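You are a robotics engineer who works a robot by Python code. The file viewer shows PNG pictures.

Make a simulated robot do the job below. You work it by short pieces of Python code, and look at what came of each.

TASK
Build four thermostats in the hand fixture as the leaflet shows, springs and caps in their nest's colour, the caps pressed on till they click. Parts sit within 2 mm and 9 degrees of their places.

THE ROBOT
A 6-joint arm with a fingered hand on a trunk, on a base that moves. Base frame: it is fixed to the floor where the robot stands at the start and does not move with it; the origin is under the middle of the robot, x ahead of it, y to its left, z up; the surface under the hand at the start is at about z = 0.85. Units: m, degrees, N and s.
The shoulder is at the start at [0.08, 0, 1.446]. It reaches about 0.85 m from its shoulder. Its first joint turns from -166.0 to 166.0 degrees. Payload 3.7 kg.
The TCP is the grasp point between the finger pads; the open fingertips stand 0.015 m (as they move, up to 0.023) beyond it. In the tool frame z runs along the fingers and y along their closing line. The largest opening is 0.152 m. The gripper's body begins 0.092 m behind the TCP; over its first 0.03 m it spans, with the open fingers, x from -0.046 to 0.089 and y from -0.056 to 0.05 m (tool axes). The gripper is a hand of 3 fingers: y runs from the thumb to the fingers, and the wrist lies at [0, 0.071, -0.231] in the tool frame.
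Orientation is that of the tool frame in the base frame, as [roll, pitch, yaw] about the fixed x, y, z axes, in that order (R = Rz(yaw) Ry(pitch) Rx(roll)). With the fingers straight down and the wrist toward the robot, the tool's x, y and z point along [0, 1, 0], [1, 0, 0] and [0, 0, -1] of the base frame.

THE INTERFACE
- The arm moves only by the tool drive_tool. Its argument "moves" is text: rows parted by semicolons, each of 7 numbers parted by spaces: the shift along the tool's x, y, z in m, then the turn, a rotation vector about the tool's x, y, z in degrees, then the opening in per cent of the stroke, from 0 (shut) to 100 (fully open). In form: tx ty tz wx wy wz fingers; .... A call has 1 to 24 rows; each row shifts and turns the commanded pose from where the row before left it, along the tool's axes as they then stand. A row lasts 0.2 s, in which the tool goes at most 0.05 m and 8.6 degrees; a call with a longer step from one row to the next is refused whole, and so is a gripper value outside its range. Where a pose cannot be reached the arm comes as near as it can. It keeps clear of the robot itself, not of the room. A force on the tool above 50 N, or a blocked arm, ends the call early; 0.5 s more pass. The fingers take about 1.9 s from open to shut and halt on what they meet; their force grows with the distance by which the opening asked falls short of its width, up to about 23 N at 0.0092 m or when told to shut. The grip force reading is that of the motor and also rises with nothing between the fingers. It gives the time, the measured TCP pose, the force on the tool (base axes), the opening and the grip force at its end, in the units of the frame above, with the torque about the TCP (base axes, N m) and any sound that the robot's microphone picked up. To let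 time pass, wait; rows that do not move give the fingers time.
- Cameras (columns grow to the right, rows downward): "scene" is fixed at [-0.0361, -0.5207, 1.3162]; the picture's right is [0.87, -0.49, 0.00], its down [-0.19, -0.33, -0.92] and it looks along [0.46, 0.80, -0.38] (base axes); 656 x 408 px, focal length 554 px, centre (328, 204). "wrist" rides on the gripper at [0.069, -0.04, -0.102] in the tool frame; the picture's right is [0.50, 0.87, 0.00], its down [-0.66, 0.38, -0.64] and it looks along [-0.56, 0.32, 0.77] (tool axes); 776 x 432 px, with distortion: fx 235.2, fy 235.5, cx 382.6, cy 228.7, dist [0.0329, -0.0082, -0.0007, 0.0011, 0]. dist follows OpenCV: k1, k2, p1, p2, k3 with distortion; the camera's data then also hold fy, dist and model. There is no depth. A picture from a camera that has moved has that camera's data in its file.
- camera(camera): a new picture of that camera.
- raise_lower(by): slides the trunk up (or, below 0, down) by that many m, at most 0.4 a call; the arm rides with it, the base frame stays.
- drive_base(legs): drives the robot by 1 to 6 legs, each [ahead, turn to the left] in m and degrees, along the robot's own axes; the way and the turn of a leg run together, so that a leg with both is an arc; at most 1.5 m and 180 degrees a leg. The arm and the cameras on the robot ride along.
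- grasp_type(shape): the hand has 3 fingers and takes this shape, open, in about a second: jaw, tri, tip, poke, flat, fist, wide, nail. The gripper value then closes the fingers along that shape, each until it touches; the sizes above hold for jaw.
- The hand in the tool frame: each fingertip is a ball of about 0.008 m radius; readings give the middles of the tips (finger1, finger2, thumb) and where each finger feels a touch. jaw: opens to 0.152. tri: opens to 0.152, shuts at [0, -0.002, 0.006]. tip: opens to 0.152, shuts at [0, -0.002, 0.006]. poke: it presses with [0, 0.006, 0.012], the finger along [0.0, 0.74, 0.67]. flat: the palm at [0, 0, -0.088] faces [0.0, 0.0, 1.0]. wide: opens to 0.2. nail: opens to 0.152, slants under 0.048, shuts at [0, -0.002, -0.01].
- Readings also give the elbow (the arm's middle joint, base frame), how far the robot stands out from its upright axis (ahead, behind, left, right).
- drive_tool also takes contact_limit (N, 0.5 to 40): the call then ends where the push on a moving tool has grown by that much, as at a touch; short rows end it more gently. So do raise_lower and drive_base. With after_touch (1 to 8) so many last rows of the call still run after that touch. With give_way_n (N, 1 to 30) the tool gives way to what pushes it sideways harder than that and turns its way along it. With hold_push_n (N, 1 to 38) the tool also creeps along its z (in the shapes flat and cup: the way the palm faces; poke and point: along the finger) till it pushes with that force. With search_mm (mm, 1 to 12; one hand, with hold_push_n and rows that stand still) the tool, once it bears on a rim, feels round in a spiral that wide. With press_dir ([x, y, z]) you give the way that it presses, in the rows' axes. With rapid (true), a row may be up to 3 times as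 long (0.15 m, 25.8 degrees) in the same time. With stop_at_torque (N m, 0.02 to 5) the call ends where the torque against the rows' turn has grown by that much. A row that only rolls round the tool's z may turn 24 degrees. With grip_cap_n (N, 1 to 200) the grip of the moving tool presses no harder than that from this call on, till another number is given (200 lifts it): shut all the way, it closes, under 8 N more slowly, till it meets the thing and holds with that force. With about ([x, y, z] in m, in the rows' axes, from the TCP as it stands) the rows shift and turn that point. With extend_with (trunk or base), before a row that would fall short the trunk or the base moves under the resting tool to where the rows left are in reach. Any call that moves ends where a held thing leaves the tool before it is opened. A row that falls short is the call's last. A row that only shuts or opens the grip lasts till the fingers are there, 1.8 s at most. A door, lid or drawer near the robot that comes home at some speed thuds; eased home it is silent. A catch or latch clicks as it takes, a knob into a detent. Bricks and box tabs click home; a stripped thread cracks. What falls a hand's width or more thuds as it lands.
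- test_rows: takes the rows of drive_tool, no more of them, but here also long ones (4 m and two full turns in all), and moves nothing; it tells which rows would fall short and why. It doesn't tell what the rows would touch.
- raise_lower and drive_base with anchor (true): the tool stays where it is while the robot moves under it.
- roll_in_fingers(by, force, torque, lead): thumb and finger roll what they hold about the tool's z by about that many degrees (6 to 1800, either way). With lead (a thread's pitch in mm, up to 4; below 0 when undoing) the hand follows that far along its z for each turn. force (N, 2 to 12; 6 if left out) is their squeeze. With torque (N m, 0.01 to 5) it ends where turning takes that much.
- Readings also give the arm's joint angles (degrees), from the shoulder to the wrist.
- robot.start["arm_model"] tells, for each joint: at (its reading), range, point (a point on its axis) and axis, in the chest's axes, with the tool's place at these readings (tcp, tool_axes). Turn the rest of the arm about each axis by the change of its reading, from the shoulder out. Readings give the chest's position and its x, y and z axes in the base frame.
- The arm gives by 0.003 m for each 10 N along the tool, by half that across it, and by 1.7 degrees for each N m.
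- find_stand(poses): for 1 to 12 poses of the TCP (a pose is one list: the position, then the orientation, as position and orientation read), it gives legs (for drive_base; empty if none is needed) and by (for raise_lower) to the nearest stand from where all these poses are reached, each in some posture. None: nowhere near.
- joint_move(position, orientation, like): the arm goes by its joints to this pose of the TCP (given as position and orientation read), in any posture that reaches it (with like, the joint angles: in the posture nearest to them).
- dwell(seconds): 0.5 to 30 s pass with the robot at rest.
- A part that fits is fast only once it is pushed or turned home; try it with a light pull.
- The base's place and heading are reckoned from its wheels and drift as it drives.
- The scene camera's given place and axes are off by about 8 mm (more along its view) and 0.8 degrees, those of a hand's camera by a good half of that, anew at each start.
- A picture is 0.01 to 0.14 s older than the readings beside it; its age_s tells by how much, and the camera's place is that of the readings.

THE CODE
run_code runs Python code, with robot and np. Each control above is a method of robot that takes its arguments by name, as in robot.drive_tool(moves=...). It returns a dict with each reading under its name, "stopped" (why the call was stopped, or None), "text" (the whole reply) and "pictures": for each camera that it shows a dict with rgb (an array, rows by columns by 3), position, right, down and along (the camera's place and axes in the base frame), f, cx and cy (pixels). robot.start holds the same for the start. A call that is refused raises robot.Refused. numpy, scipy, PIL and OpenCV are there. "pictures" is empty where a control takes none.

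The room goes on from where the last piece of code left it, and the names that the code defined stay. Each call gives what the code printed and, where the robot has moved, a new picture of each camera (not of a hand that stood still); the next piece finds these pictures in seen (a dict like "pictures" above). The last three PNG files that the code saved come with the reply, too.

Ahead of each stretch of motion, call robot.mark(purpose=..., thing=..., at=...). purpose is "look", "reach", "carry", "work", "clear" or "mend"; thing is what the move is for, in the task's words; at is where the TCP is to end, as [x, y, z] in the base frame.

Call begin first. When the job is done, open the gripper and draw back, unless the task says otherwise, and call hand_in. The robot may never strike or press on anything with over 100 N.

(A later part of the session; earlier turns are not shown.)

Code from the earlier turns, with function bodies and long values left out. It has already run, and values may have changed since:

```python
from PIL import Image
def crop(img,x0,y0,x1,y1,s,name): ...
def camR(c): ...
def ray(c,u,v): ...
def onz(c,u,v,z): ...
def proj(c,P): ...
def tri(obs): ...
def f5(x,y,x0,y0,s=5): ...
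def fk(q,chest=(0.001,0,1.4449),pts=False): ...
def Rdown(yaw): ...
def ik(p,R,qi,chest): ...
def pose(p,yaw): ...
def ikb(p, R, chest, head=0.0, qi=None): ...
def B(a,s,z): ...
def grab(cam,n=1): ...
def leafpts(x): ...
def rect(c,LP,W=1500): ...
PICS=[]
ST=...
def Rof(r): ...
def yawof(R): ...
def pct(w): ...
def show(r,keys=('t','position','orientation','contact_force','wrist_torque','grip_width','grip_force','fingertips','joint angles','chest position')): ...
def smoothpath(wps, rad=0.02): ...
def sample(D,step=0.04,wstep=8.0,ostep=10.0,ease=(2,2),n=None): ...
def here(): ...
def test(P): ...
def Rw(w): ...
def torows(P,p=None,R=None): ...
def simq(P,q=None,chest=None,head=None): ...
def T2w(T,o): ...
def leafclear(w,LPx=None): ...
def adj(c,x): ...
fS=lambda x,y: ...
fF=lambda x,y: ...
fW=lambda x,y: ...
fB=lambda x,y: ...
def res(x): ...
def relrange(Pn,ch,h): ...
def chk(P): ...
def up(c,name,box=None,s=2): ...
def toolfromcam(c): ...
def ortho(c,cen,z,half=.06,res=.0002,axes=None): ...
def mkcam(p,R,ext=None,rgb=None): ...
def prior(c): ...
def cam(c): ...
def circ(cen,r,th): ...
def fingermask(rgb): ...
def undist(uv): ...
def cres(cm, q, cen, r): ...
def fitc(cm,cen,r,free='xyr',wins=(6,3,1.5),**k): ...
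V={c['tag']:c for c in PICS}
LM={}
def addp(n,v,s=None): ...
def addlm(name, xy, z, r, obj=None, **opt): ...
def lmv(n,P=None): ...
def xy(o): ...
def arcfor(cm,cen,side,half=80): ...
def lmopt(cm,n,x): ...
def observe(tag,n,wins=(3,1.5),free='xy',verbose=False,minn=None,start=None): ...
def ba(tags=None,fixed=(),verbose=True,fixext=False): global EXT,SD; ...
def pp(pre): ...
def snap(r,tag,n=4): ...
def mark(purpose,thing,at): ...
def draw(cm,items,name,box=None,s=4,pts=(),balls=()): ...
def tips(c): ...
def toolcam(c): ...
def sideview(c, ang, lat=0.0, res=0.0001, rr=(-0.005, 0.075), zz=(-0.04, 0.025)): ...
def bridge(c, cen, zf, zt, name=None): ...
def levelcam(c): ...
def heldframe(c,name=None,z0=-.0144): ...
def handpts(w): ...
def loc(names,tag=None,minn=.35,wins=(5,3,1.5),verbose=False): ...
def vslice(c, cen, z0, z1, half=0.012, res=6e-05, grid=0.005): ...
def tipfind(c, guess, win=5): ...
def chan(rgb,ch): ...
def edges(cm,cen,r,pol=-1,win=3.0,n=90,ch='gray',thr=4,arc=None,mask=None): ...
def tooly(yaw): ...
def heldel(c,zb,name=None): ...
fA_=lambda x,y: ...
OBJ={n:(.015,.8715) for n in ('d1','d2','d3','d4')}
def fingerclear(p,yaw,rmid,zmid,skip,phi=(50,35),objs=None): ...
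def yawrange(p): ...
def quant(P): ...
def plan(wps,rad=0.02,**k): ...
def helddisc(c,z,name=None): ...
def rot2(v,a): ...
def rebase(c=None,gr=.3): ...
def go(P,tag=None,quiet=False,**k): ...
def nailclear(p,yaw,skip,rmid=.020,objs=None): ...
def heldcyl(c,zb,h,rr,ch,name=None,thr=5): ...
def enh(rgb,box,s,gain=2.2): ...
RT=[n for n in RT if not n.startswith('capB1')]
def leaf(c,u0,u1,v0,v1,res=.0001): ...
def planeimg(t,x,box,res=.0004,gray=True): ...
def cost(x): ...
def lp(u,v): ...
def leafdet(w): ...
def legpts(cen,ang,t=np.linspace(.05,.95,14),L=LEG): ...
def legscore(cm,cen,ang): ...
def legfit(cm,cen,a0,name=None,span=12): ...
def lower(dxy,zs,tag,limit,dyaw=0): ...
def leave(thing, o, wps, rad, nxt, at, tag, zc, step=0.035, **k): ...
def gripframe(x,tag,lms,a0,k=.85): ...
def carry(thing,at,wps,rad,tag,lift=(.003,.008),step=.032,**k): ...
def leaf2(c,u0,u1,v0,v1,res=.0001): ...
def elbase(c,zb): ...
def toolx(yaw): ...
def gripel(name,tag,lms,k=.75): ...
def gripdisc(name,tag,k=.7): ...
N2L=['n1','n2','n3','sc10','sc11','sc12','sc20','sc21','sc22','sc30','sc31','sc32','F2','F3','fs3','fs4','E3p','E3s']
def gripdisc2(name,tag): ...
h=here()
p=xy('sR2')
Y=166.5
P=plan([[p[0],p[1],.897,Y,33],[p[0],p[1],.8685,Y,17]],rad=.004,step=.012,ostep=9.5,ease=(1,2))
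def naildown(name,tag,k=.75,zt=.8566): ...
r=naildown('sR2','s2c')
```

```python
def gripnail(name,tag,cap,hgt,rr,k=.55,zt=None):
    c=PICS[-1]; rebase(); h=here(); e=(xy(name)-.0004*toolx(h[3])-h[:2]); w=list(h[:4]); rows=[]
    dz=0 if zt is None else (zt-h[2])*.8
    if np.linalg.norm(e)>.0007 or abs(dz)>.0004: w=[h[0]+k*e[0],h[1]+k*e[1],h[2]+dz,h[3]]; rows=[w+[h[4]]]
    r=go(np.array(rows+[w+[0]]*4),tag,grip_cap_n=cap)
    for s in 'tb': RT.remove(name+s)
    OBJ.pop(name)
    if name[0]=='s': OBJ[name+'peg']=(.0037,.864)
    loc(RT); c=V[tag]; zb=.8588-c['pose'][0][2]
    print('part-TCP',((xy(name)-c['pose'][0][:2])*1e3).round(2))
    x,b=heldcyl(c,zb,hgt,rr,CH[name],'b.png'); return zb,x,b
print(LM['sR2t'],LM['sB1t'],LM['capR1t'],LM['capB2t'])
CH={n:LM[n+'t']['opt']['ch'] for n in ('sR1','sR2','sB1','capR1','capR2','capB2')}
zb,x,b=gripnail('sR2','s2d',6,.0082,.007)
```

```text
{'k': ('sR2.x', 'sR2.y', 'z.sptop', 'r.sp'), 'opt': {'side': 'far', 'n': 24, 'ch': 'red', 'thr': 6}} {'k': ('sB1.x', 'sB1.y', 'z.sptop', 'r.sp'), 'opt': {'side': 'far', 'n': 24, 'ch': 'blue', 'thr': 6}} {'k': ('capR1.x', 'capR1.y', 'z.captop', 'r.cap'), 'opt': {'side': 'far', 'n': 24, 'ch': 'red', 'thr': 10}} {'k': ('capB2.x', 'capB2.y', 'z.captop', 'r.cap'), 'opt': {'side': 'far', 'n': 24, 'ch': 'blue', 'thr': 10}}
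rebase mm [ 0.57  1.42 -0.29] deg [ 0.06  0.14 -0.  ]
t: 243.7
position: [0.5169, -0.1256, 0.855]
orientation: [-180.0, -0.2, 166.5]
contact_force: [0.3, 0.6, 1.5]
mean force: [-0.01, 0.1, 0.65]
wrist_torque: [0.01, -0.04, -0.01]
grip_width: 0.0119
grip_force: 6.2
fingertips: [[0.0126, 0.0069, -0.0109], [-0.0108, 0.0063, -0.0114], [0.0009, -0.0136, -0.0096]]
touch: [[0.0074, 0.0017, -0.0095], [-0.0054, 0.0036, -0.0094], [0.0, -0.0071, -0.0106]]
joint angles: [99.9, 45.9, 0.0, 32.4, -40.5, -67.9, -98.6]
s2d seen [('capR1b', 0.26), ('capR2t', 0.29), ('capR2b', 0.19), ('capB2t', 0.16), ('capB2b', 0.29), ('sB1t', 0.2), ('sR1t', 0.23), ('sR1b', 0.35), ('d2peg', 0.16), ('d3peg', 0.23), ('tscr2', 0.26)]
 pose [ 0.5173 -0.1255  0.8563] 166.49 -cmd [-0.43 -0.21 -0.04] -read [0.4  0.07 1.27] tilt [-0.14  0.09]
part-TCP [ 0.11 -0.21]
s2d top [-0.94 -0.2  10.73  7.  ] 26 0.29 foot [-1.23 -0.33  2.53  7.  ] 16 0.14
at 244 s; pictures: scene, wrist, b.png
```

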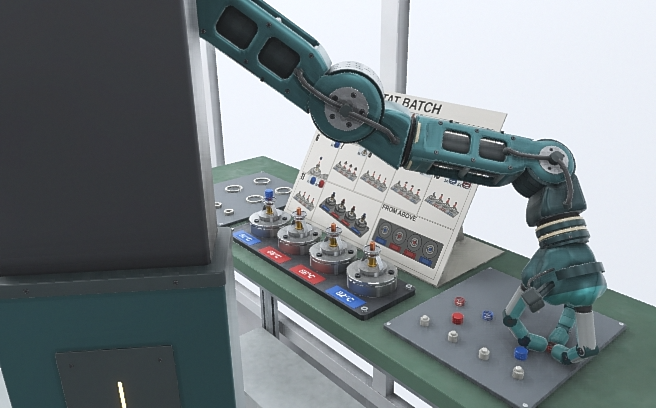

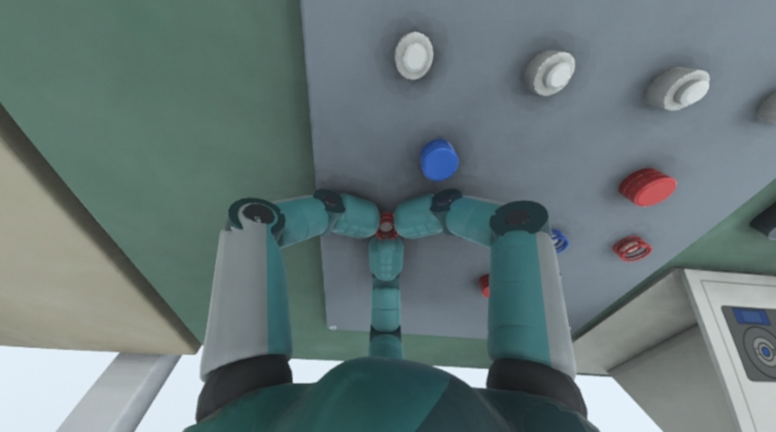

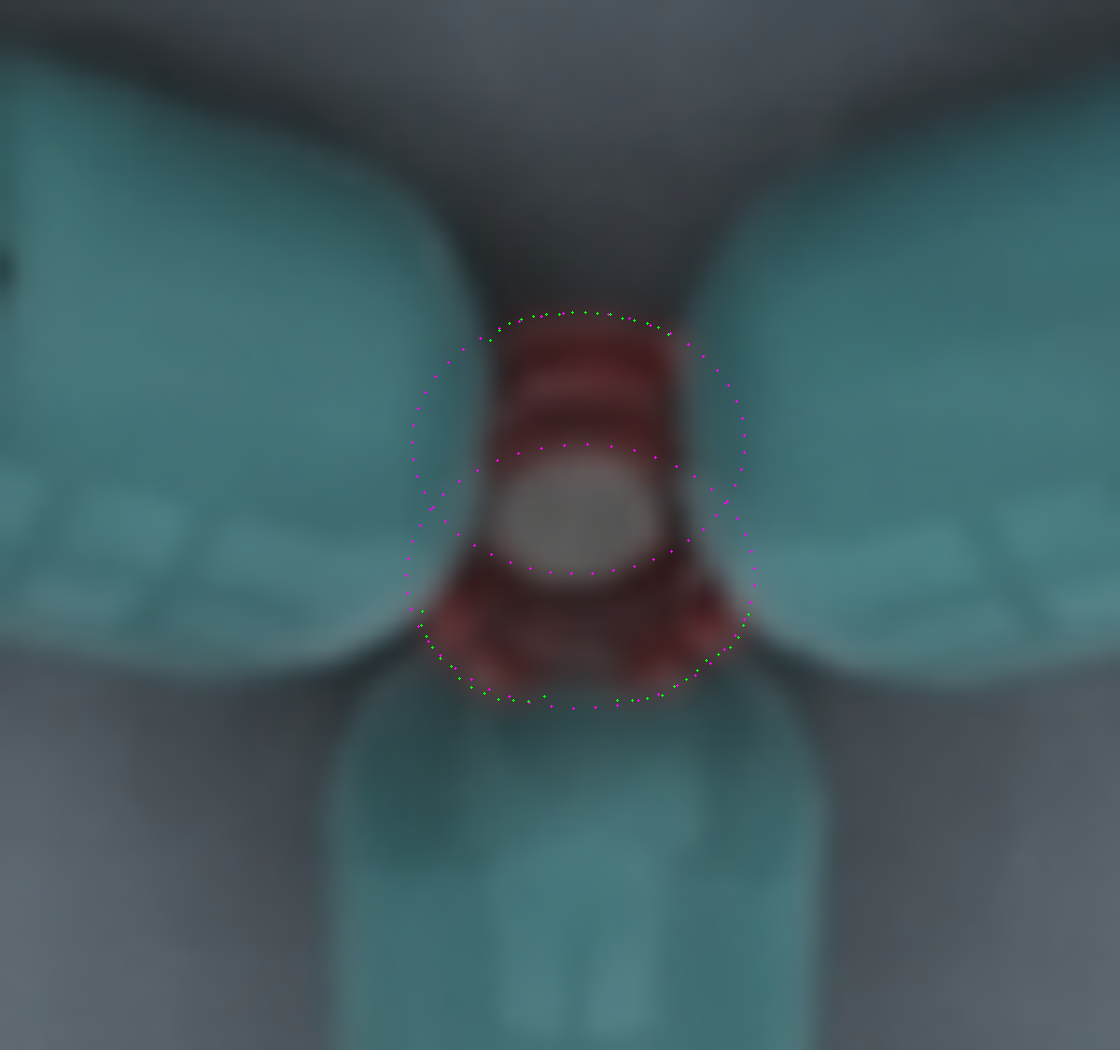

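```python
rebase(); h=here()
mark('carry','red spring',np.r_[xy('F2'),.922])
P=np.array([[h[0],h[1],h[2]+d,h[3],0] for d in (.003,.008,.014,.018)])
r=go(P,'s2e'); x,b=heldcyl(V['s2e'],zb,.0082,.007,'red','b.png')
```

```text
rebase mm [-0.43 -0.21 -0.04] deg [ 0.09  0.14 -0.01]
t: 244.9
position: [0.519, -0.1256, 0.8734]
orientation: [-180.0, -0.2, 166.5]
contact_force: [-0.1, 1.0, 0.5]
wrist_torque: [0.01, 0.03, 0.0]
grip_width: 0.0108
grip_force: 5.1
fingertips: [[0.0114, 0.0074, -0.0098], [-0.0101, 0.0059, -0.011], [-0.0009, -0.0131, -0.0112]]
touch: [[0.0074, 0.0028, -0.0036], [-0.0052, 0.0015, -0.0058], [0.0004, -0.007, -0.0053]]
joint angles: [99.8, 43.9, 0.0, 40.5, -39.1, -72.7, -102.7]
s2e top None 0 9 foot None 6 9
at 245 s; pictures: scene, wrist, b.png
```

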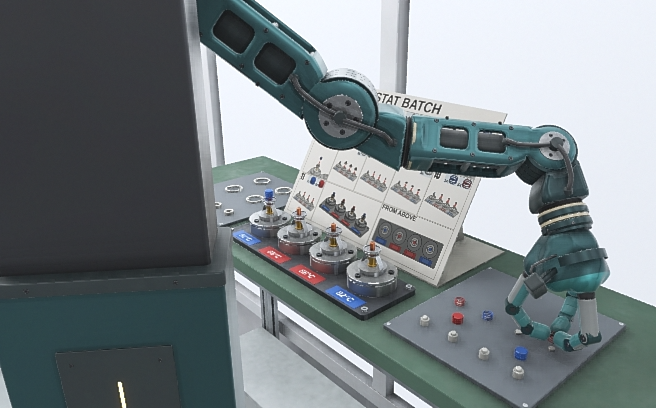

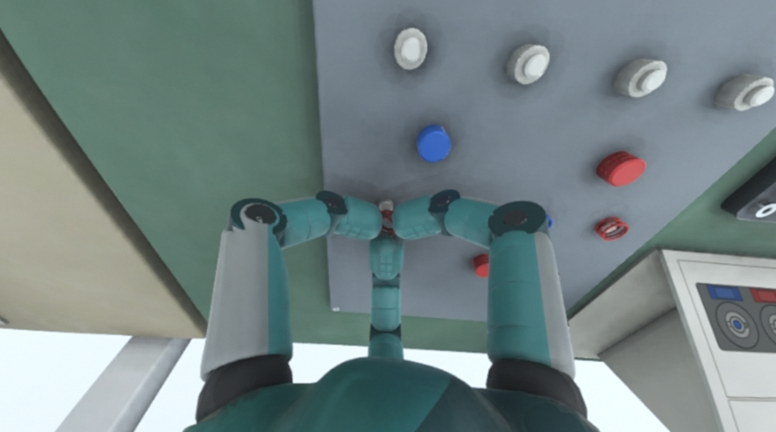

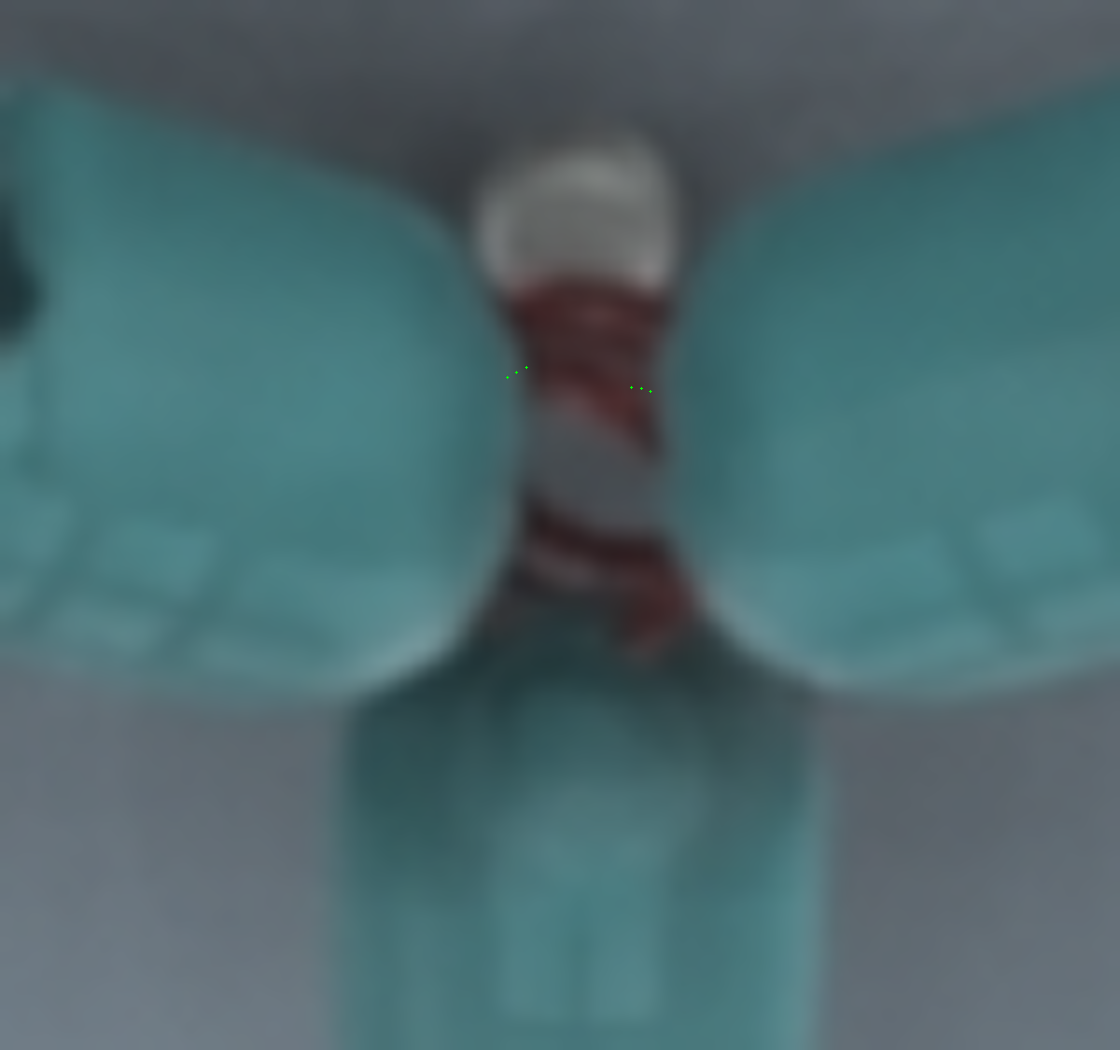

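```python
c=V['s2e']; cc,ps=grab('wrist',16); c['rgb']=cc['rgb']
print(ps[-1].get('touch'),ps[-1].get('grip_force'))
Image.fromarray(np.hstack([enh(V[t]['rgb'],(365,195,410,250),9,g) for t,g in (('s2d',1.8),('s2e',1.8),('s1e',1.8),('s1f',1.3))])).save('a.png')
for t in ('s1e','s1f','s1g'): print(t,V[t]['r']['touch'],V[t]['r']['grip_force'],V[t]['r']['fingertips'])
s,_=grab('scene',12); Image.fromarray(enh(s['rgb'],(520,305,590,360),14,1.3)).save('b.png')
```

```text
None None
s1e [[0.0049, 0.0024, -0.0067], [-0.0059, 0.0028, -0.0062], [0.0013, -0.0074, -0.004]] 4.9 [[0.01, 0.0059, -0.0107], [-0.0112, 0.0063, -0.0109], [0.0004, -0.0131, -0.0099]]
s1f [[0.0053, 0.003, -0.0066], [-0.0068, 0.0026, -0.0059], [0.0014, -0.0086, -0.0027]] 3.7 [[0.0105, 0.0062, -0.0102], [-0.0112, 0.0063, -0.0109], [-0.0001, -0.0118, -0.009]]
s1g [[0.005, 0.0025, -0.0073], [-0.0065, 0.0022, -0.0053], [0.0009, -0.0078, -0.0039]] 3.9 [[0.0101, 0.0056, -0.011], [-0.0111, 0.0066, -0.0099], [-0.0001, -0.0118, -0.009]]
at 245 s; pictures: a.png, b.png
```

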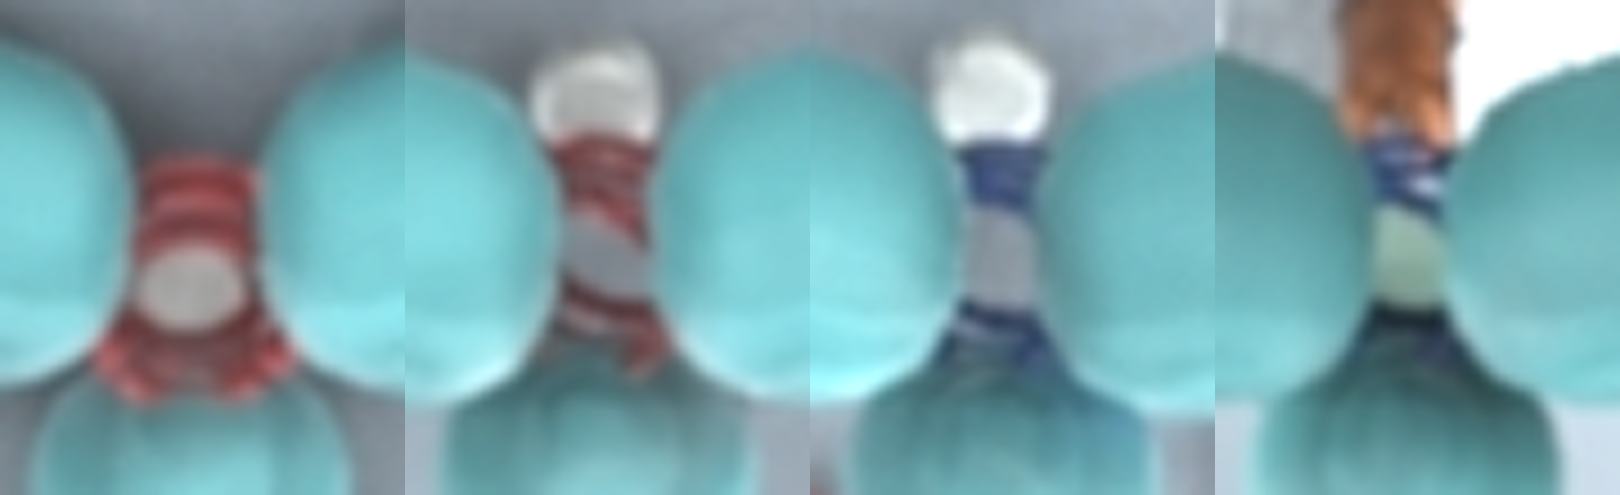

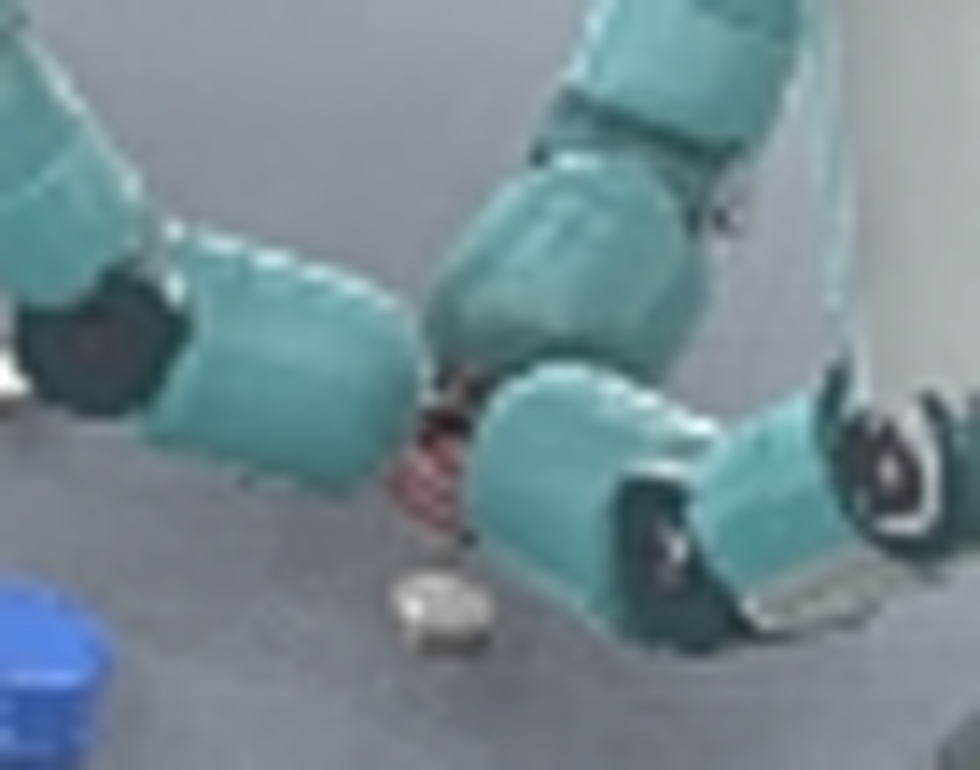

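```python
h=here(); Y=244; offS=.00057*toolx(Y)-.0002*tooly(Y); T=np.array([.3719,.3228])-offS; print(xy('F2'),xy('E2b'),xy('E2'))
P=plan([[h[0]-.002,h[1]+.003,.915,170,0],[.425,.05,.962,208,0],[.384,.26,.962,238,0],[T[0],T[1],.961,Y,0],[T[0],T[1],.9455,Y,0]],rad=[.03,.05,.03,.012],step=.03,wstep=7,ease=(2,3))
print(P.round(3))
if chk(P):
    r=go(P,'s2f'); loc(N2L); c=V['s2f']; print('spring-F2',((c['pose'][0][:2]+offS-xy('F2'))*1e3).round(2))
    c['rgb']=grab('wrist',12)[0]['rgb']
    draw(cam(c),[np.r_[xy('F2'),.9352,.0038],np.r_[xy('F2'),.9245,.0146]],'a.png',(350,165,425,250),12)
```

```text
[0.3722 0.3227] [0.3721 0.3226] [0.3721 0.3226]
[[  0.517  -0.125   0.884 167.351   0.   ]
 [  0.514  -0.12    0.903 169.613   0.   ]
 [  0.503  -0.1     0.921 174.96    0.   ]
 [  0.49   -0.074   0.928 180.624   0.   ]
 [  0.477  -0.049   0.935 186.285   0.   ]
 [  0.463  -0.023   0.942 191.946   0.   ]
 [  0.45    0.003   0.949 197.608   0.   ]
 [  0.437   0.029   0.955 203.145   0.   ]
 [  0.426   0.057   0.96  208.292   0.   ]
 [  0.418   0.085   0.962 212.974   0.   ]
 [  0.412   0.115   0.962 217.217   0.   ]
 [  0.407   0.144   0.962 221.401   0.   ]
 [  0.401   0.173   0.962 225.585   0.   ]
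 [  0.395   0.202   0.962 229.77    0.   ]
 [  0.39    0.232   0.962 233.953   0.   ]
 [  0.384   0.261   0.962 237.76    0.   ]
 [  0.378   0.29    0.962 240.866   0.   ]
 [  0.374   0.312   0.961 242.947   0.   ]
 [  0.372   0.323   0.953 243.964   0.   ]
 [  0.372   0.323   0.946 244.      0.   ]]
rows 20 ik err 0.0 q min [  35.   -5.   47.  -38. -104. -151.] max [ 100.   42.  136.  -24.  -75. -106.] leaf 0.083
t: 249.4
position: [0.3712, 0.3223, 0.9443]
orientation: [179.8, 0.0, -116.1]
contact_force: [0.4, -0.7, -0.6]
wrist_torque: [0.02, 0.0, 0.04]
grip_width: 0.0091
grip_force: 6.1
fingertips: [[0.011, 0.0057, -0.0103], [-0.01, 0.0067, -0.0101], [-0.0003, -0.0126, -0.0099]]
touch: [[0.0058, 0.0025, -0.0033], [-0.0046, 0.0022, -0.0067], [0.0, -0.0083, -0.0032]]
joint angles: [35.2, -4.8, 0.0, 132.5, -32.9, -100.9, -137.8]
s2f seen [('n1', 0.27), ('n2', 0.31), ('n3', 0.26), ('sc11', 0.53), ('sc21', 0.19), ('sc22', 0.23), ('sc30', 0.24), ('F2', 0.17), ('F3', 0.2), ('fs3', 0.21), ('fs4', 0.26)]
 pose [0.371  0.3233 0.9455] 243.99 -cmd [-0.95 -0.11 -0.03] -read [-0.18  0.99  1.17] tilt [-0.19  0.11]
spring-F2 [-1.21  0.03]
at 249 s; pictures: scene, wrist, a.png
```

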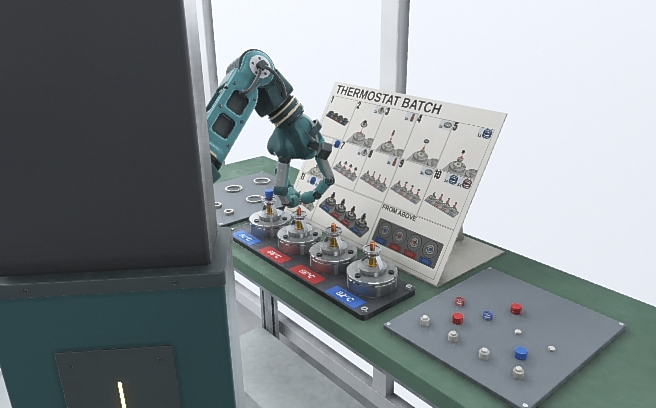

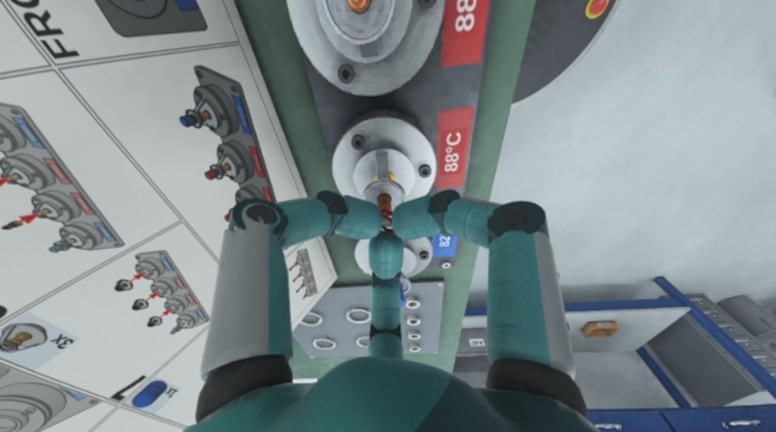

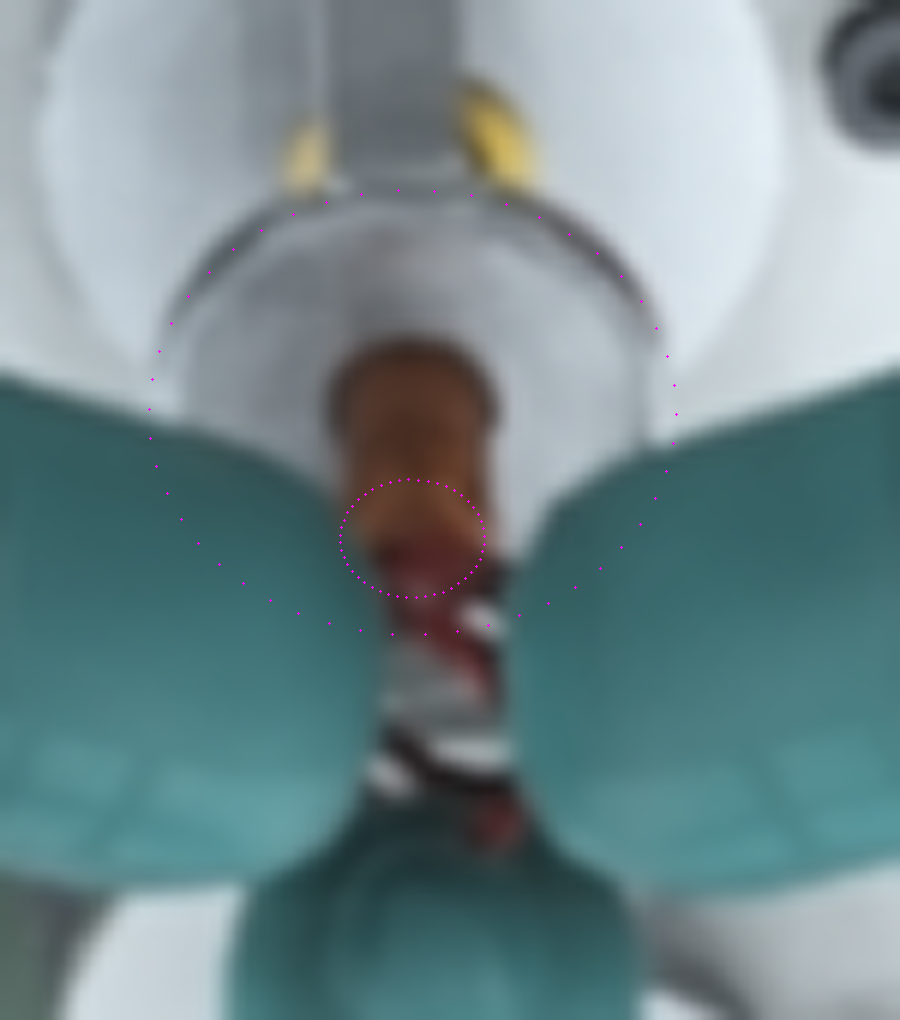

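```python
rebase()
r=lower((.0009,0),(.9445,.942,.9395,.937,.935,.933,.931,.9285,.9265,.9245),'s2g',2.0)
loc(N2L); c=V['s2g']; c['rgb']=grab('wrist',12)[0]['rgb']
draw(cam(c),[np.r_[xy('F2'),.9352,.0038]],'a.png',(350,175,425,260),12);
```

```text
rebase mm [-0.95 -0.11 -0.03] deg [ 0.11  0.19 -0.01]
t: 251.9
position: [0.3729, 0.3235, 0.9299]
orientation: [-179.7, 0.0, -116.0]
contact_force: [-0.4, -0.4, 0.0]
wrist_torque: [0.01, 0.0, 0.0]
grip_width: 0.0091
grip_force: 5.9
fingertips: [[0.011, 0.0057, -0.0103], [-0.01, 0.0067, -0.0101], [-0.0003, -0.0126, -0.0099]]
touch: [[0.0062, 0.0029, -0.0033], [-0.0053, 0.0019, -0.0064], [-0.0001, -0.0079, -0.0044]]
joint angles: [35.0, -6.1, 0.0, 129.7, -32.9, -97.1, -135.5]
stopped in row 10: the force on the tool changed by as much as was asked; the commanded pose now lies on the row's line, as far along as the tool got
s2g seen [('n1', 0.24), ('n2', 0.32), ('n3', 0.23), ('sc21', 0.13), ('sc22', 0.26), ('sc30', 0.22), ('F2', 0.25), ('F3', 0.22), ('fs3', 0.18)]
 pose [0.3736 0.3237 0.929 ] 244.01 -cmd [ 0.71  0.25 -0.9 ] -read [ 0.71  0.25 -0.9 ] tilt [ 0.25 -0.14]
at 252 s; pictures: scene, wrist, a.png
```

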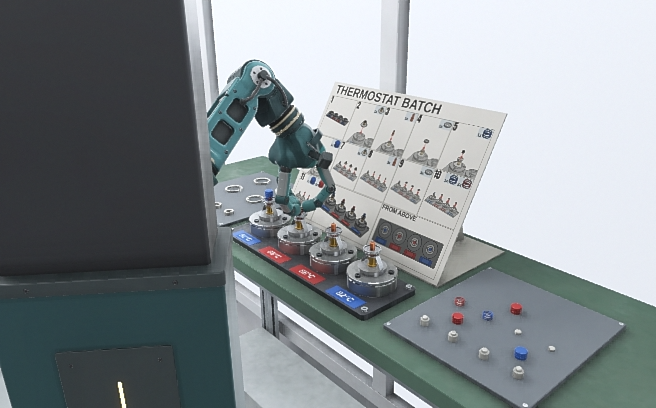

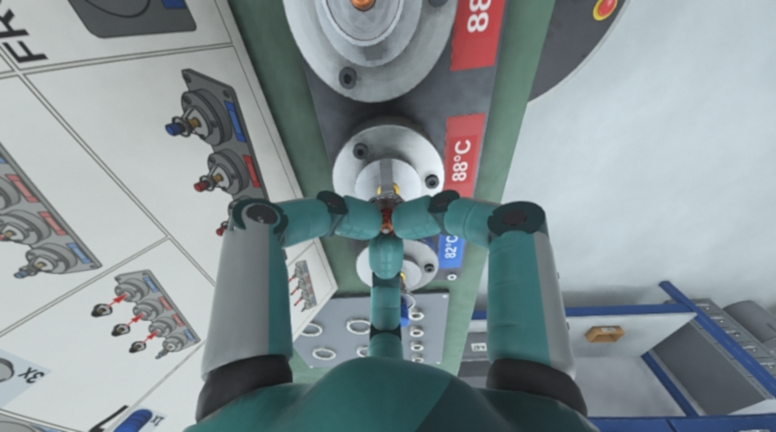

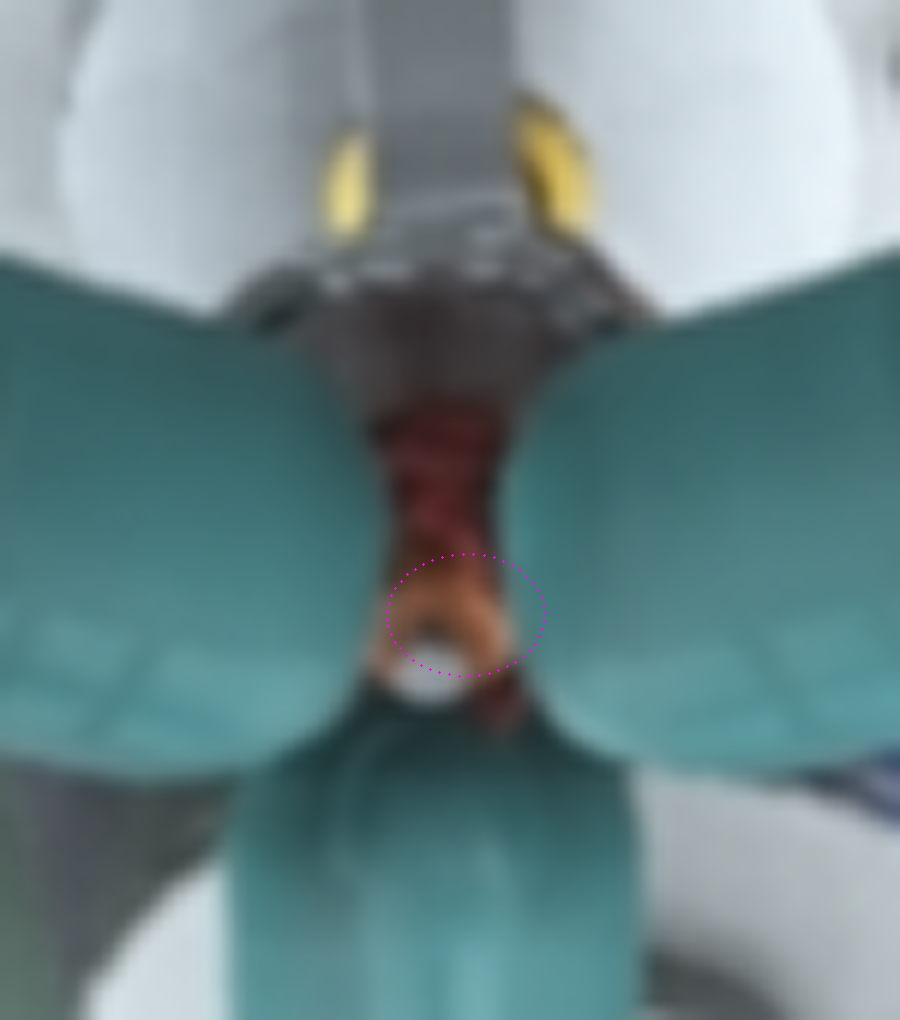

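```python
_hp=handpts
def handpts(w):
    w=np.array(w,float)
    if ST['r'].get('shape')=='nail' and w[4]<50:
        R=Rw(w); out=_hp(w)
        for ang in (30,150,270):
            u=np.array([np.cos(np.radians(ang)),np.sin(np.radians(ang)),0]); out.append((w[:3]+R@(u*(.054+.0004*w[4])+[0,0,-.038]),.014))
        return out
    return _hp(w)
rebase(); h=here(); Y=163; p=xy('sR1')
r=leave('red spring',17,[[h[0],h[1],.957,h[3],17],[.412,.10,.957,205,17],[p[0],p[1],.912,Y,17],[p[0],p[1],.869,Y,17]],[.014,.04,.022],'red spring',np.r_[p,.8565],'s3a',.957,step=.035)
loc(RT); c=V['s3a']; print('part-TCP',((xy('sR1')-c['pose'][0][:2])*1e3).round(2))
s,_=grab('scene',12); Image.fromarray(enh(s['rgb'],(250,180,390,290),9,1.0)).save('a.png')
```

```text
rebase mm [ 0.71  0.25 -0.9 ] deg [-0.14 -0.25  0.01]
rows 16 ik err 0.0 q min [  35.   -5.   77.  -41. -103. -143.] max [ 85.  23. 135. -30. -96. -99.] leaf 0.029
t 252.6 [0.3728, 0.3235, 0.9299] F [0.2, -0.3, -0.6] w 0.0122 0.1 stopped None
t: 256.5
position: [0.4887, 0.0219, 0.8681]
orientation: [180.0, -0.1, 163.1]
contact_force: [-0.2, -0.5, -0.1]
wrist_torque: [0.0, -0.01, 0.0]
grip_width: 0.0252
grip_force: 0.0
fingertips: [[0.0193, 0.0098, -0.0095], [-0.0185, 0.01, -0.0105], [-0.0002, -0.0206, -0.0101]]
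joint angles: [85.4, 23.1, 0.0, 77.3, -40.2, -96.1, -99.0]
s3a seen [('capR1t', 0.2), ('capR1b', 0.17), ('capR2t', 0.28), ('capR2b', 0.24), ('capB2t', 0.23), ('capB2b', 0.24), ('sR1t', 0.12), ('sR1b', 0.37), ('d1peg', 0.17), ('d2peg', 0.19), ('d3peg', 0.23), ('tscr2', 0.41), ('tscr3', 0.17)]
 pose [0.4893 0.0219 0.8684] 163.08 -cmd [-0.66  0.01 -0.6 ] -read [ 0.63 -0.02  0.3 ] tilt [-0.1   0.05]
part-TCP [ 0.62 -0.02]
at 256 s; pictures: scene, wrist, a.png
```

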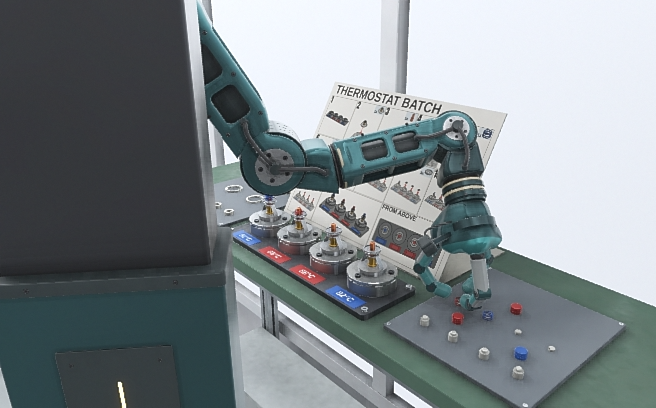

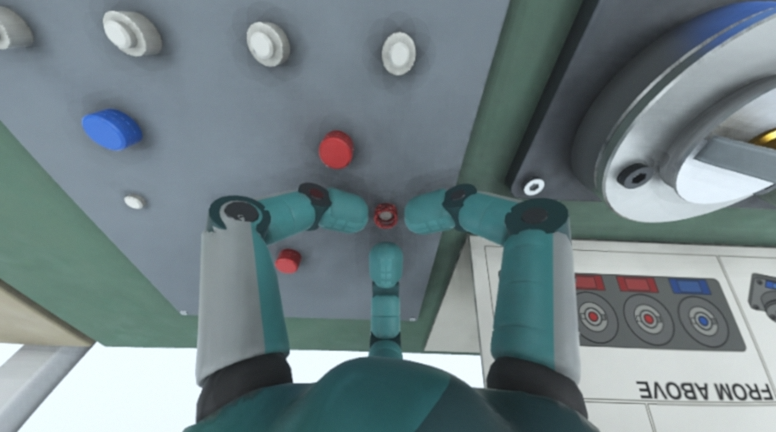

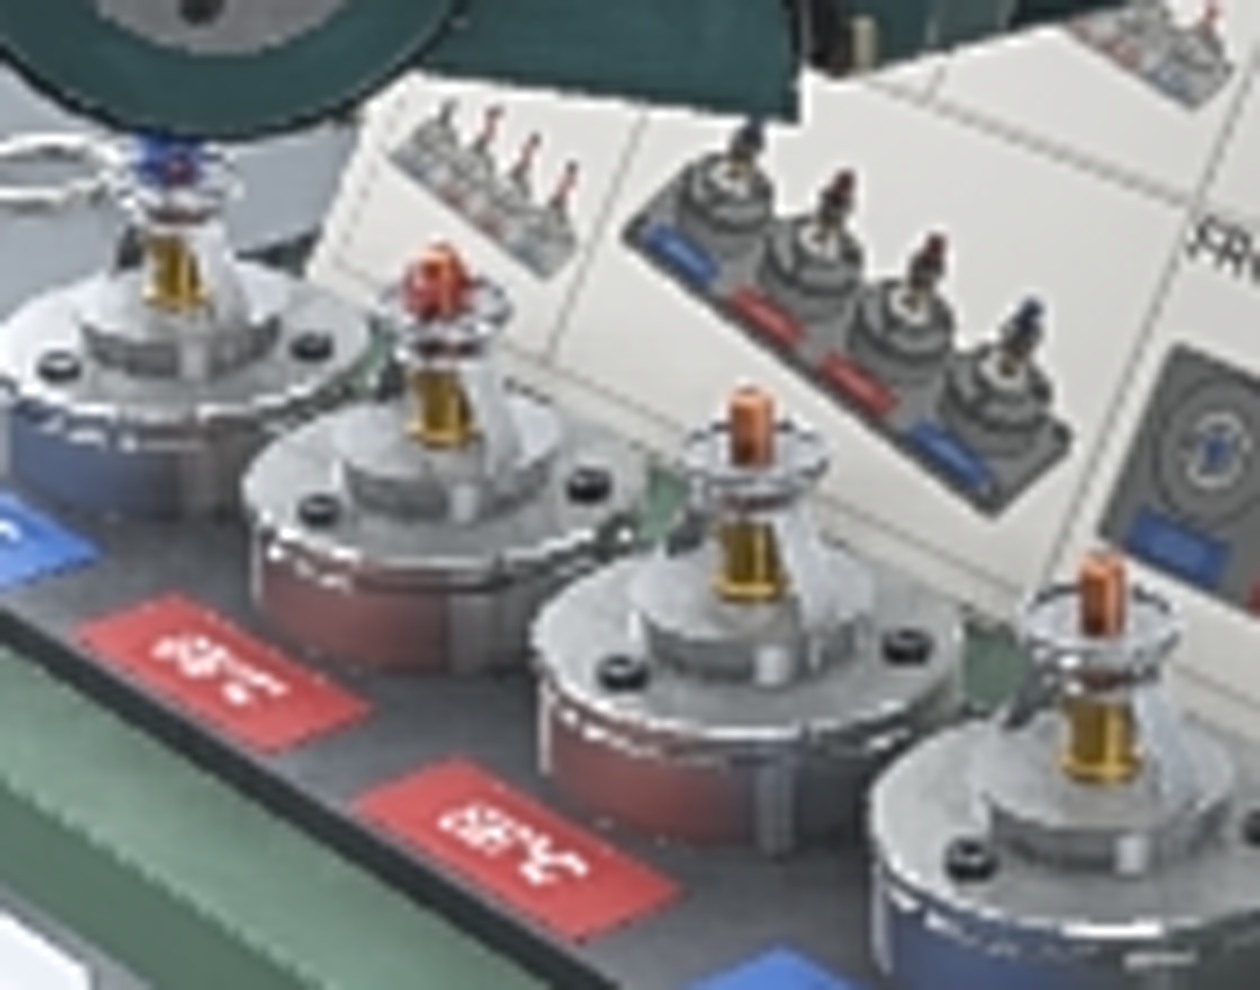

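```python
r=naildown('sR1','s3b',k=.8)
```

```text
rebase mm [-0.66  0.01 -0.6 ] deg [0.05 0.1  0.08]
t: 257.9
position: [0.4894, 0.0214, 0.8565]
orientation: [180.0, -0.1, 163.1]
contact_force: [-0.2, -0.5, 0.0]
wrist_torque: [0.0, -0.03, -0.01]
grip_width: 0.0251
grip_force: 0.0
fingertips: [[0.0193, 0.0098, -0.0095], [-0.0185, 0.01, -0.0105], [-0.0002, -0.0206, -0.0101]]
touch: [-, [-0.0178, 0.0095, -0.0022], -]
joint angles: [85.4, 23.2, 0.0, 74.4, -40.1, -94.0, -97.2]
s3b seen [('capR1t', 0.19), ('capR1b', 0.27), ('capR2t', 0.22), ('capR2b', 0.21), ('capB2t', 0.36), ('capB2b', 0.27), ('sR1t', 0.24), ('sR1b', 0.25), ('d1peg', 0.17), ('d2peg', 0.17), ('d3peg', 0.24), ('tscr2', 0.38), ('tscr3', 0.19)]
 pose [0.4902 0.0217 0.8562] 163.1 -cmd [ 0.38 -0.16 -0.42] -read [ 0.8   0.31 -0.32] tilt [-0.08  0.03]
part-TCP [-0.27  0.14]
at 258 s; pictures: scene, wrist, a.png
```

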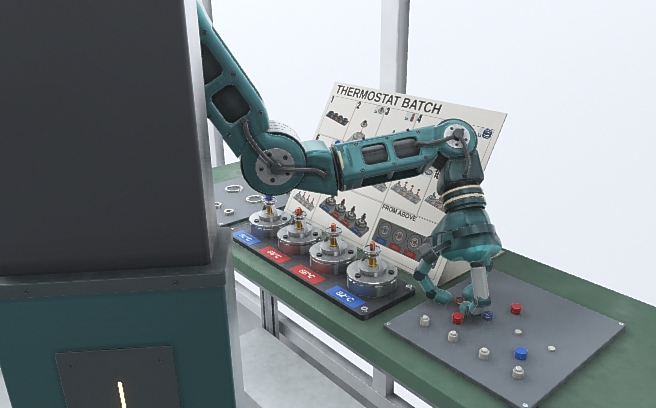

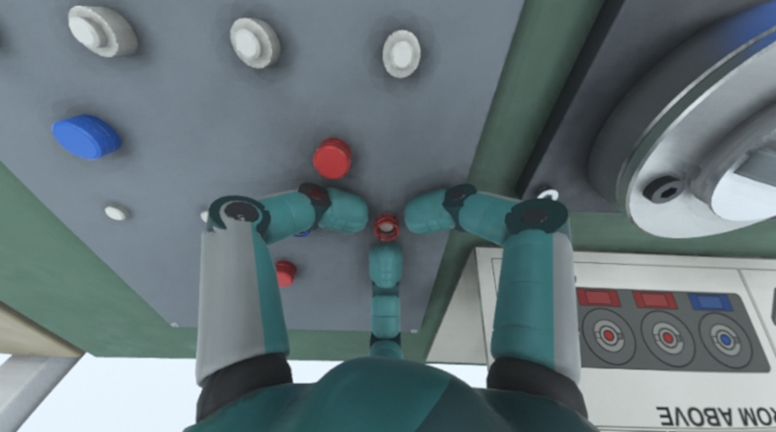

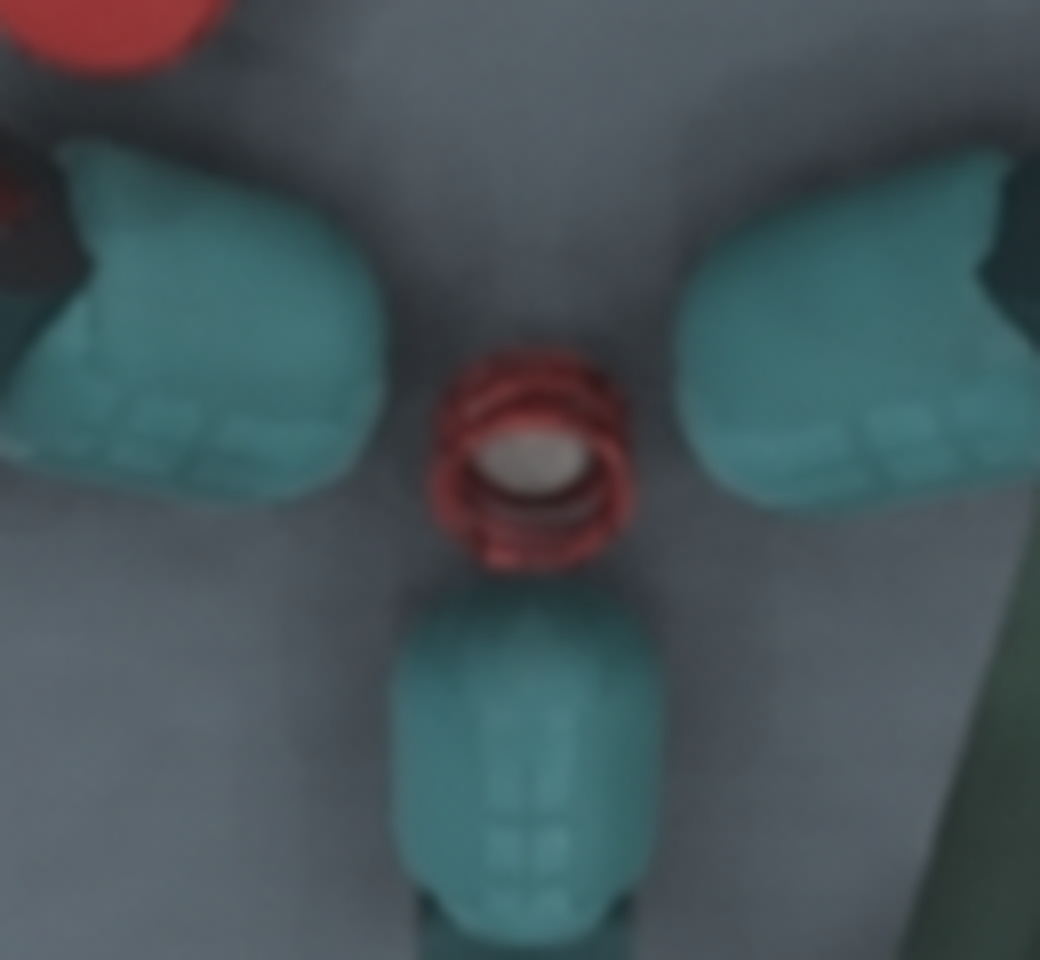

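```python
zb,x,b=gripnail('sR1','s3c',3,.0082,.007)
r=ST['r']
if r['grip_force']>2 and r.get('touch') is not None:
    rebase(); h=here()
    mark('carry','red spring',np.r_[xy('F3'),.925])
    P=np.array([[h[0],h[1],h[2]+d,h[3],0] for d in (.002,.005,.009,.014,.018)])
    r=go(P,'s3d'); V['s3d']['rgb']=grab('wrist',12)[0]['rgb']; x,b=heldcyl(V['s3d'],zb,.0082,.007,'red')
    Image.fromarray(np.hstack([enh(V[t]['rgb'],(365,195,410,250),9,g) for t,g in (('s3c',1.8),('s3d',1.8),('s2e',1.8))])).save('a.png')
```

```text
rebase mm [ 0.38 -0.16 -0.42] deg [0.03 0.08 0.07]
t: 259.1
position: [0.4895, 0.0213, 0.8565]
orientation: [-180.0, -0.1, 163.2]
contact_force: [-0.3, -0.1, -0.2]
mean force: [0.3, 0.06, 0.71]
wrist_torque: [-0.01, -0.03, 0.01]
grip_width: 0.0126
grip_force: 3.1
fingertips: [[0.0122, 0.0064, -0.0103], [-0.0124, 0.0072, -0.0102], [0.0002, -0.0142, -0.0099]]
touch: [[0.007, 0.0033, -0.0103], [-0.0064, 0.0033, -0.0098], [0.0011, -0.0072, -0.0104]]
joint angles: [85.4, 23.2, 0.0, 74.5, -40.1, -94.0, -97.2]
s3c seen [('capR1b', 0.25), ('capR2t', 0.19), ('capR2b', 0.21), ('capB2t', 0.38), ('capB2b', 0.24), ('d1peg', 0.18), ('d2peg', 0.21), ('d3peg', 0.2), ('tscr2', 0.28), ('tscr3', 0.21)]
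 pose [0.4903 0.0216 0.856 ] 163.13 -cmd [ 0.1  -0.12 -0.17] -read [ 0.8   0.29 -0.49] tilt [-0.03  0.04]
part-TCP [-0.38  0.25]
s3c top [-0.64 -0.1  10.99  7.  ] 30 0.23 foot [-0.59 -0.    2.79  7.  ] 16 0.27
rebase mm [ 0.1  -0.12 -0.17] deg [0.04 0.03 0.08]
t: 260.5
position: [0.4889, 0.0218, 0.8753]
orientation: [-179.9, 0.0, 163.0]
contact_force: [0.2, -0.3, -0.1]
wrist_torque: [-0.02, -0.01, 0.01]
grip_width: 0.0127
grip_force: 3.1
fingertips: [[0.0122, 0.0064, -0.0103], [-0.0124, 0.0072, -0.0102], [0.0002, -0.0142, -0.0099]]
touch: [[0.007, 0.003, -0.0105], [-0.0059, 0.0029, -0.0104], [0.0015, -0.0074, -0.0085]]
joint angles: [85.5, 23.2, 0.0, 78.7, -40.3, -97.2, -100.0]
s3d top [-0.59 -0.04 10.99  7.  ] 30 0.26 foot [-0.75 -0.24  2.79  7.  ] 16 0.33
at 261 s; pictures: scene, wrist, b.png, a.png
```

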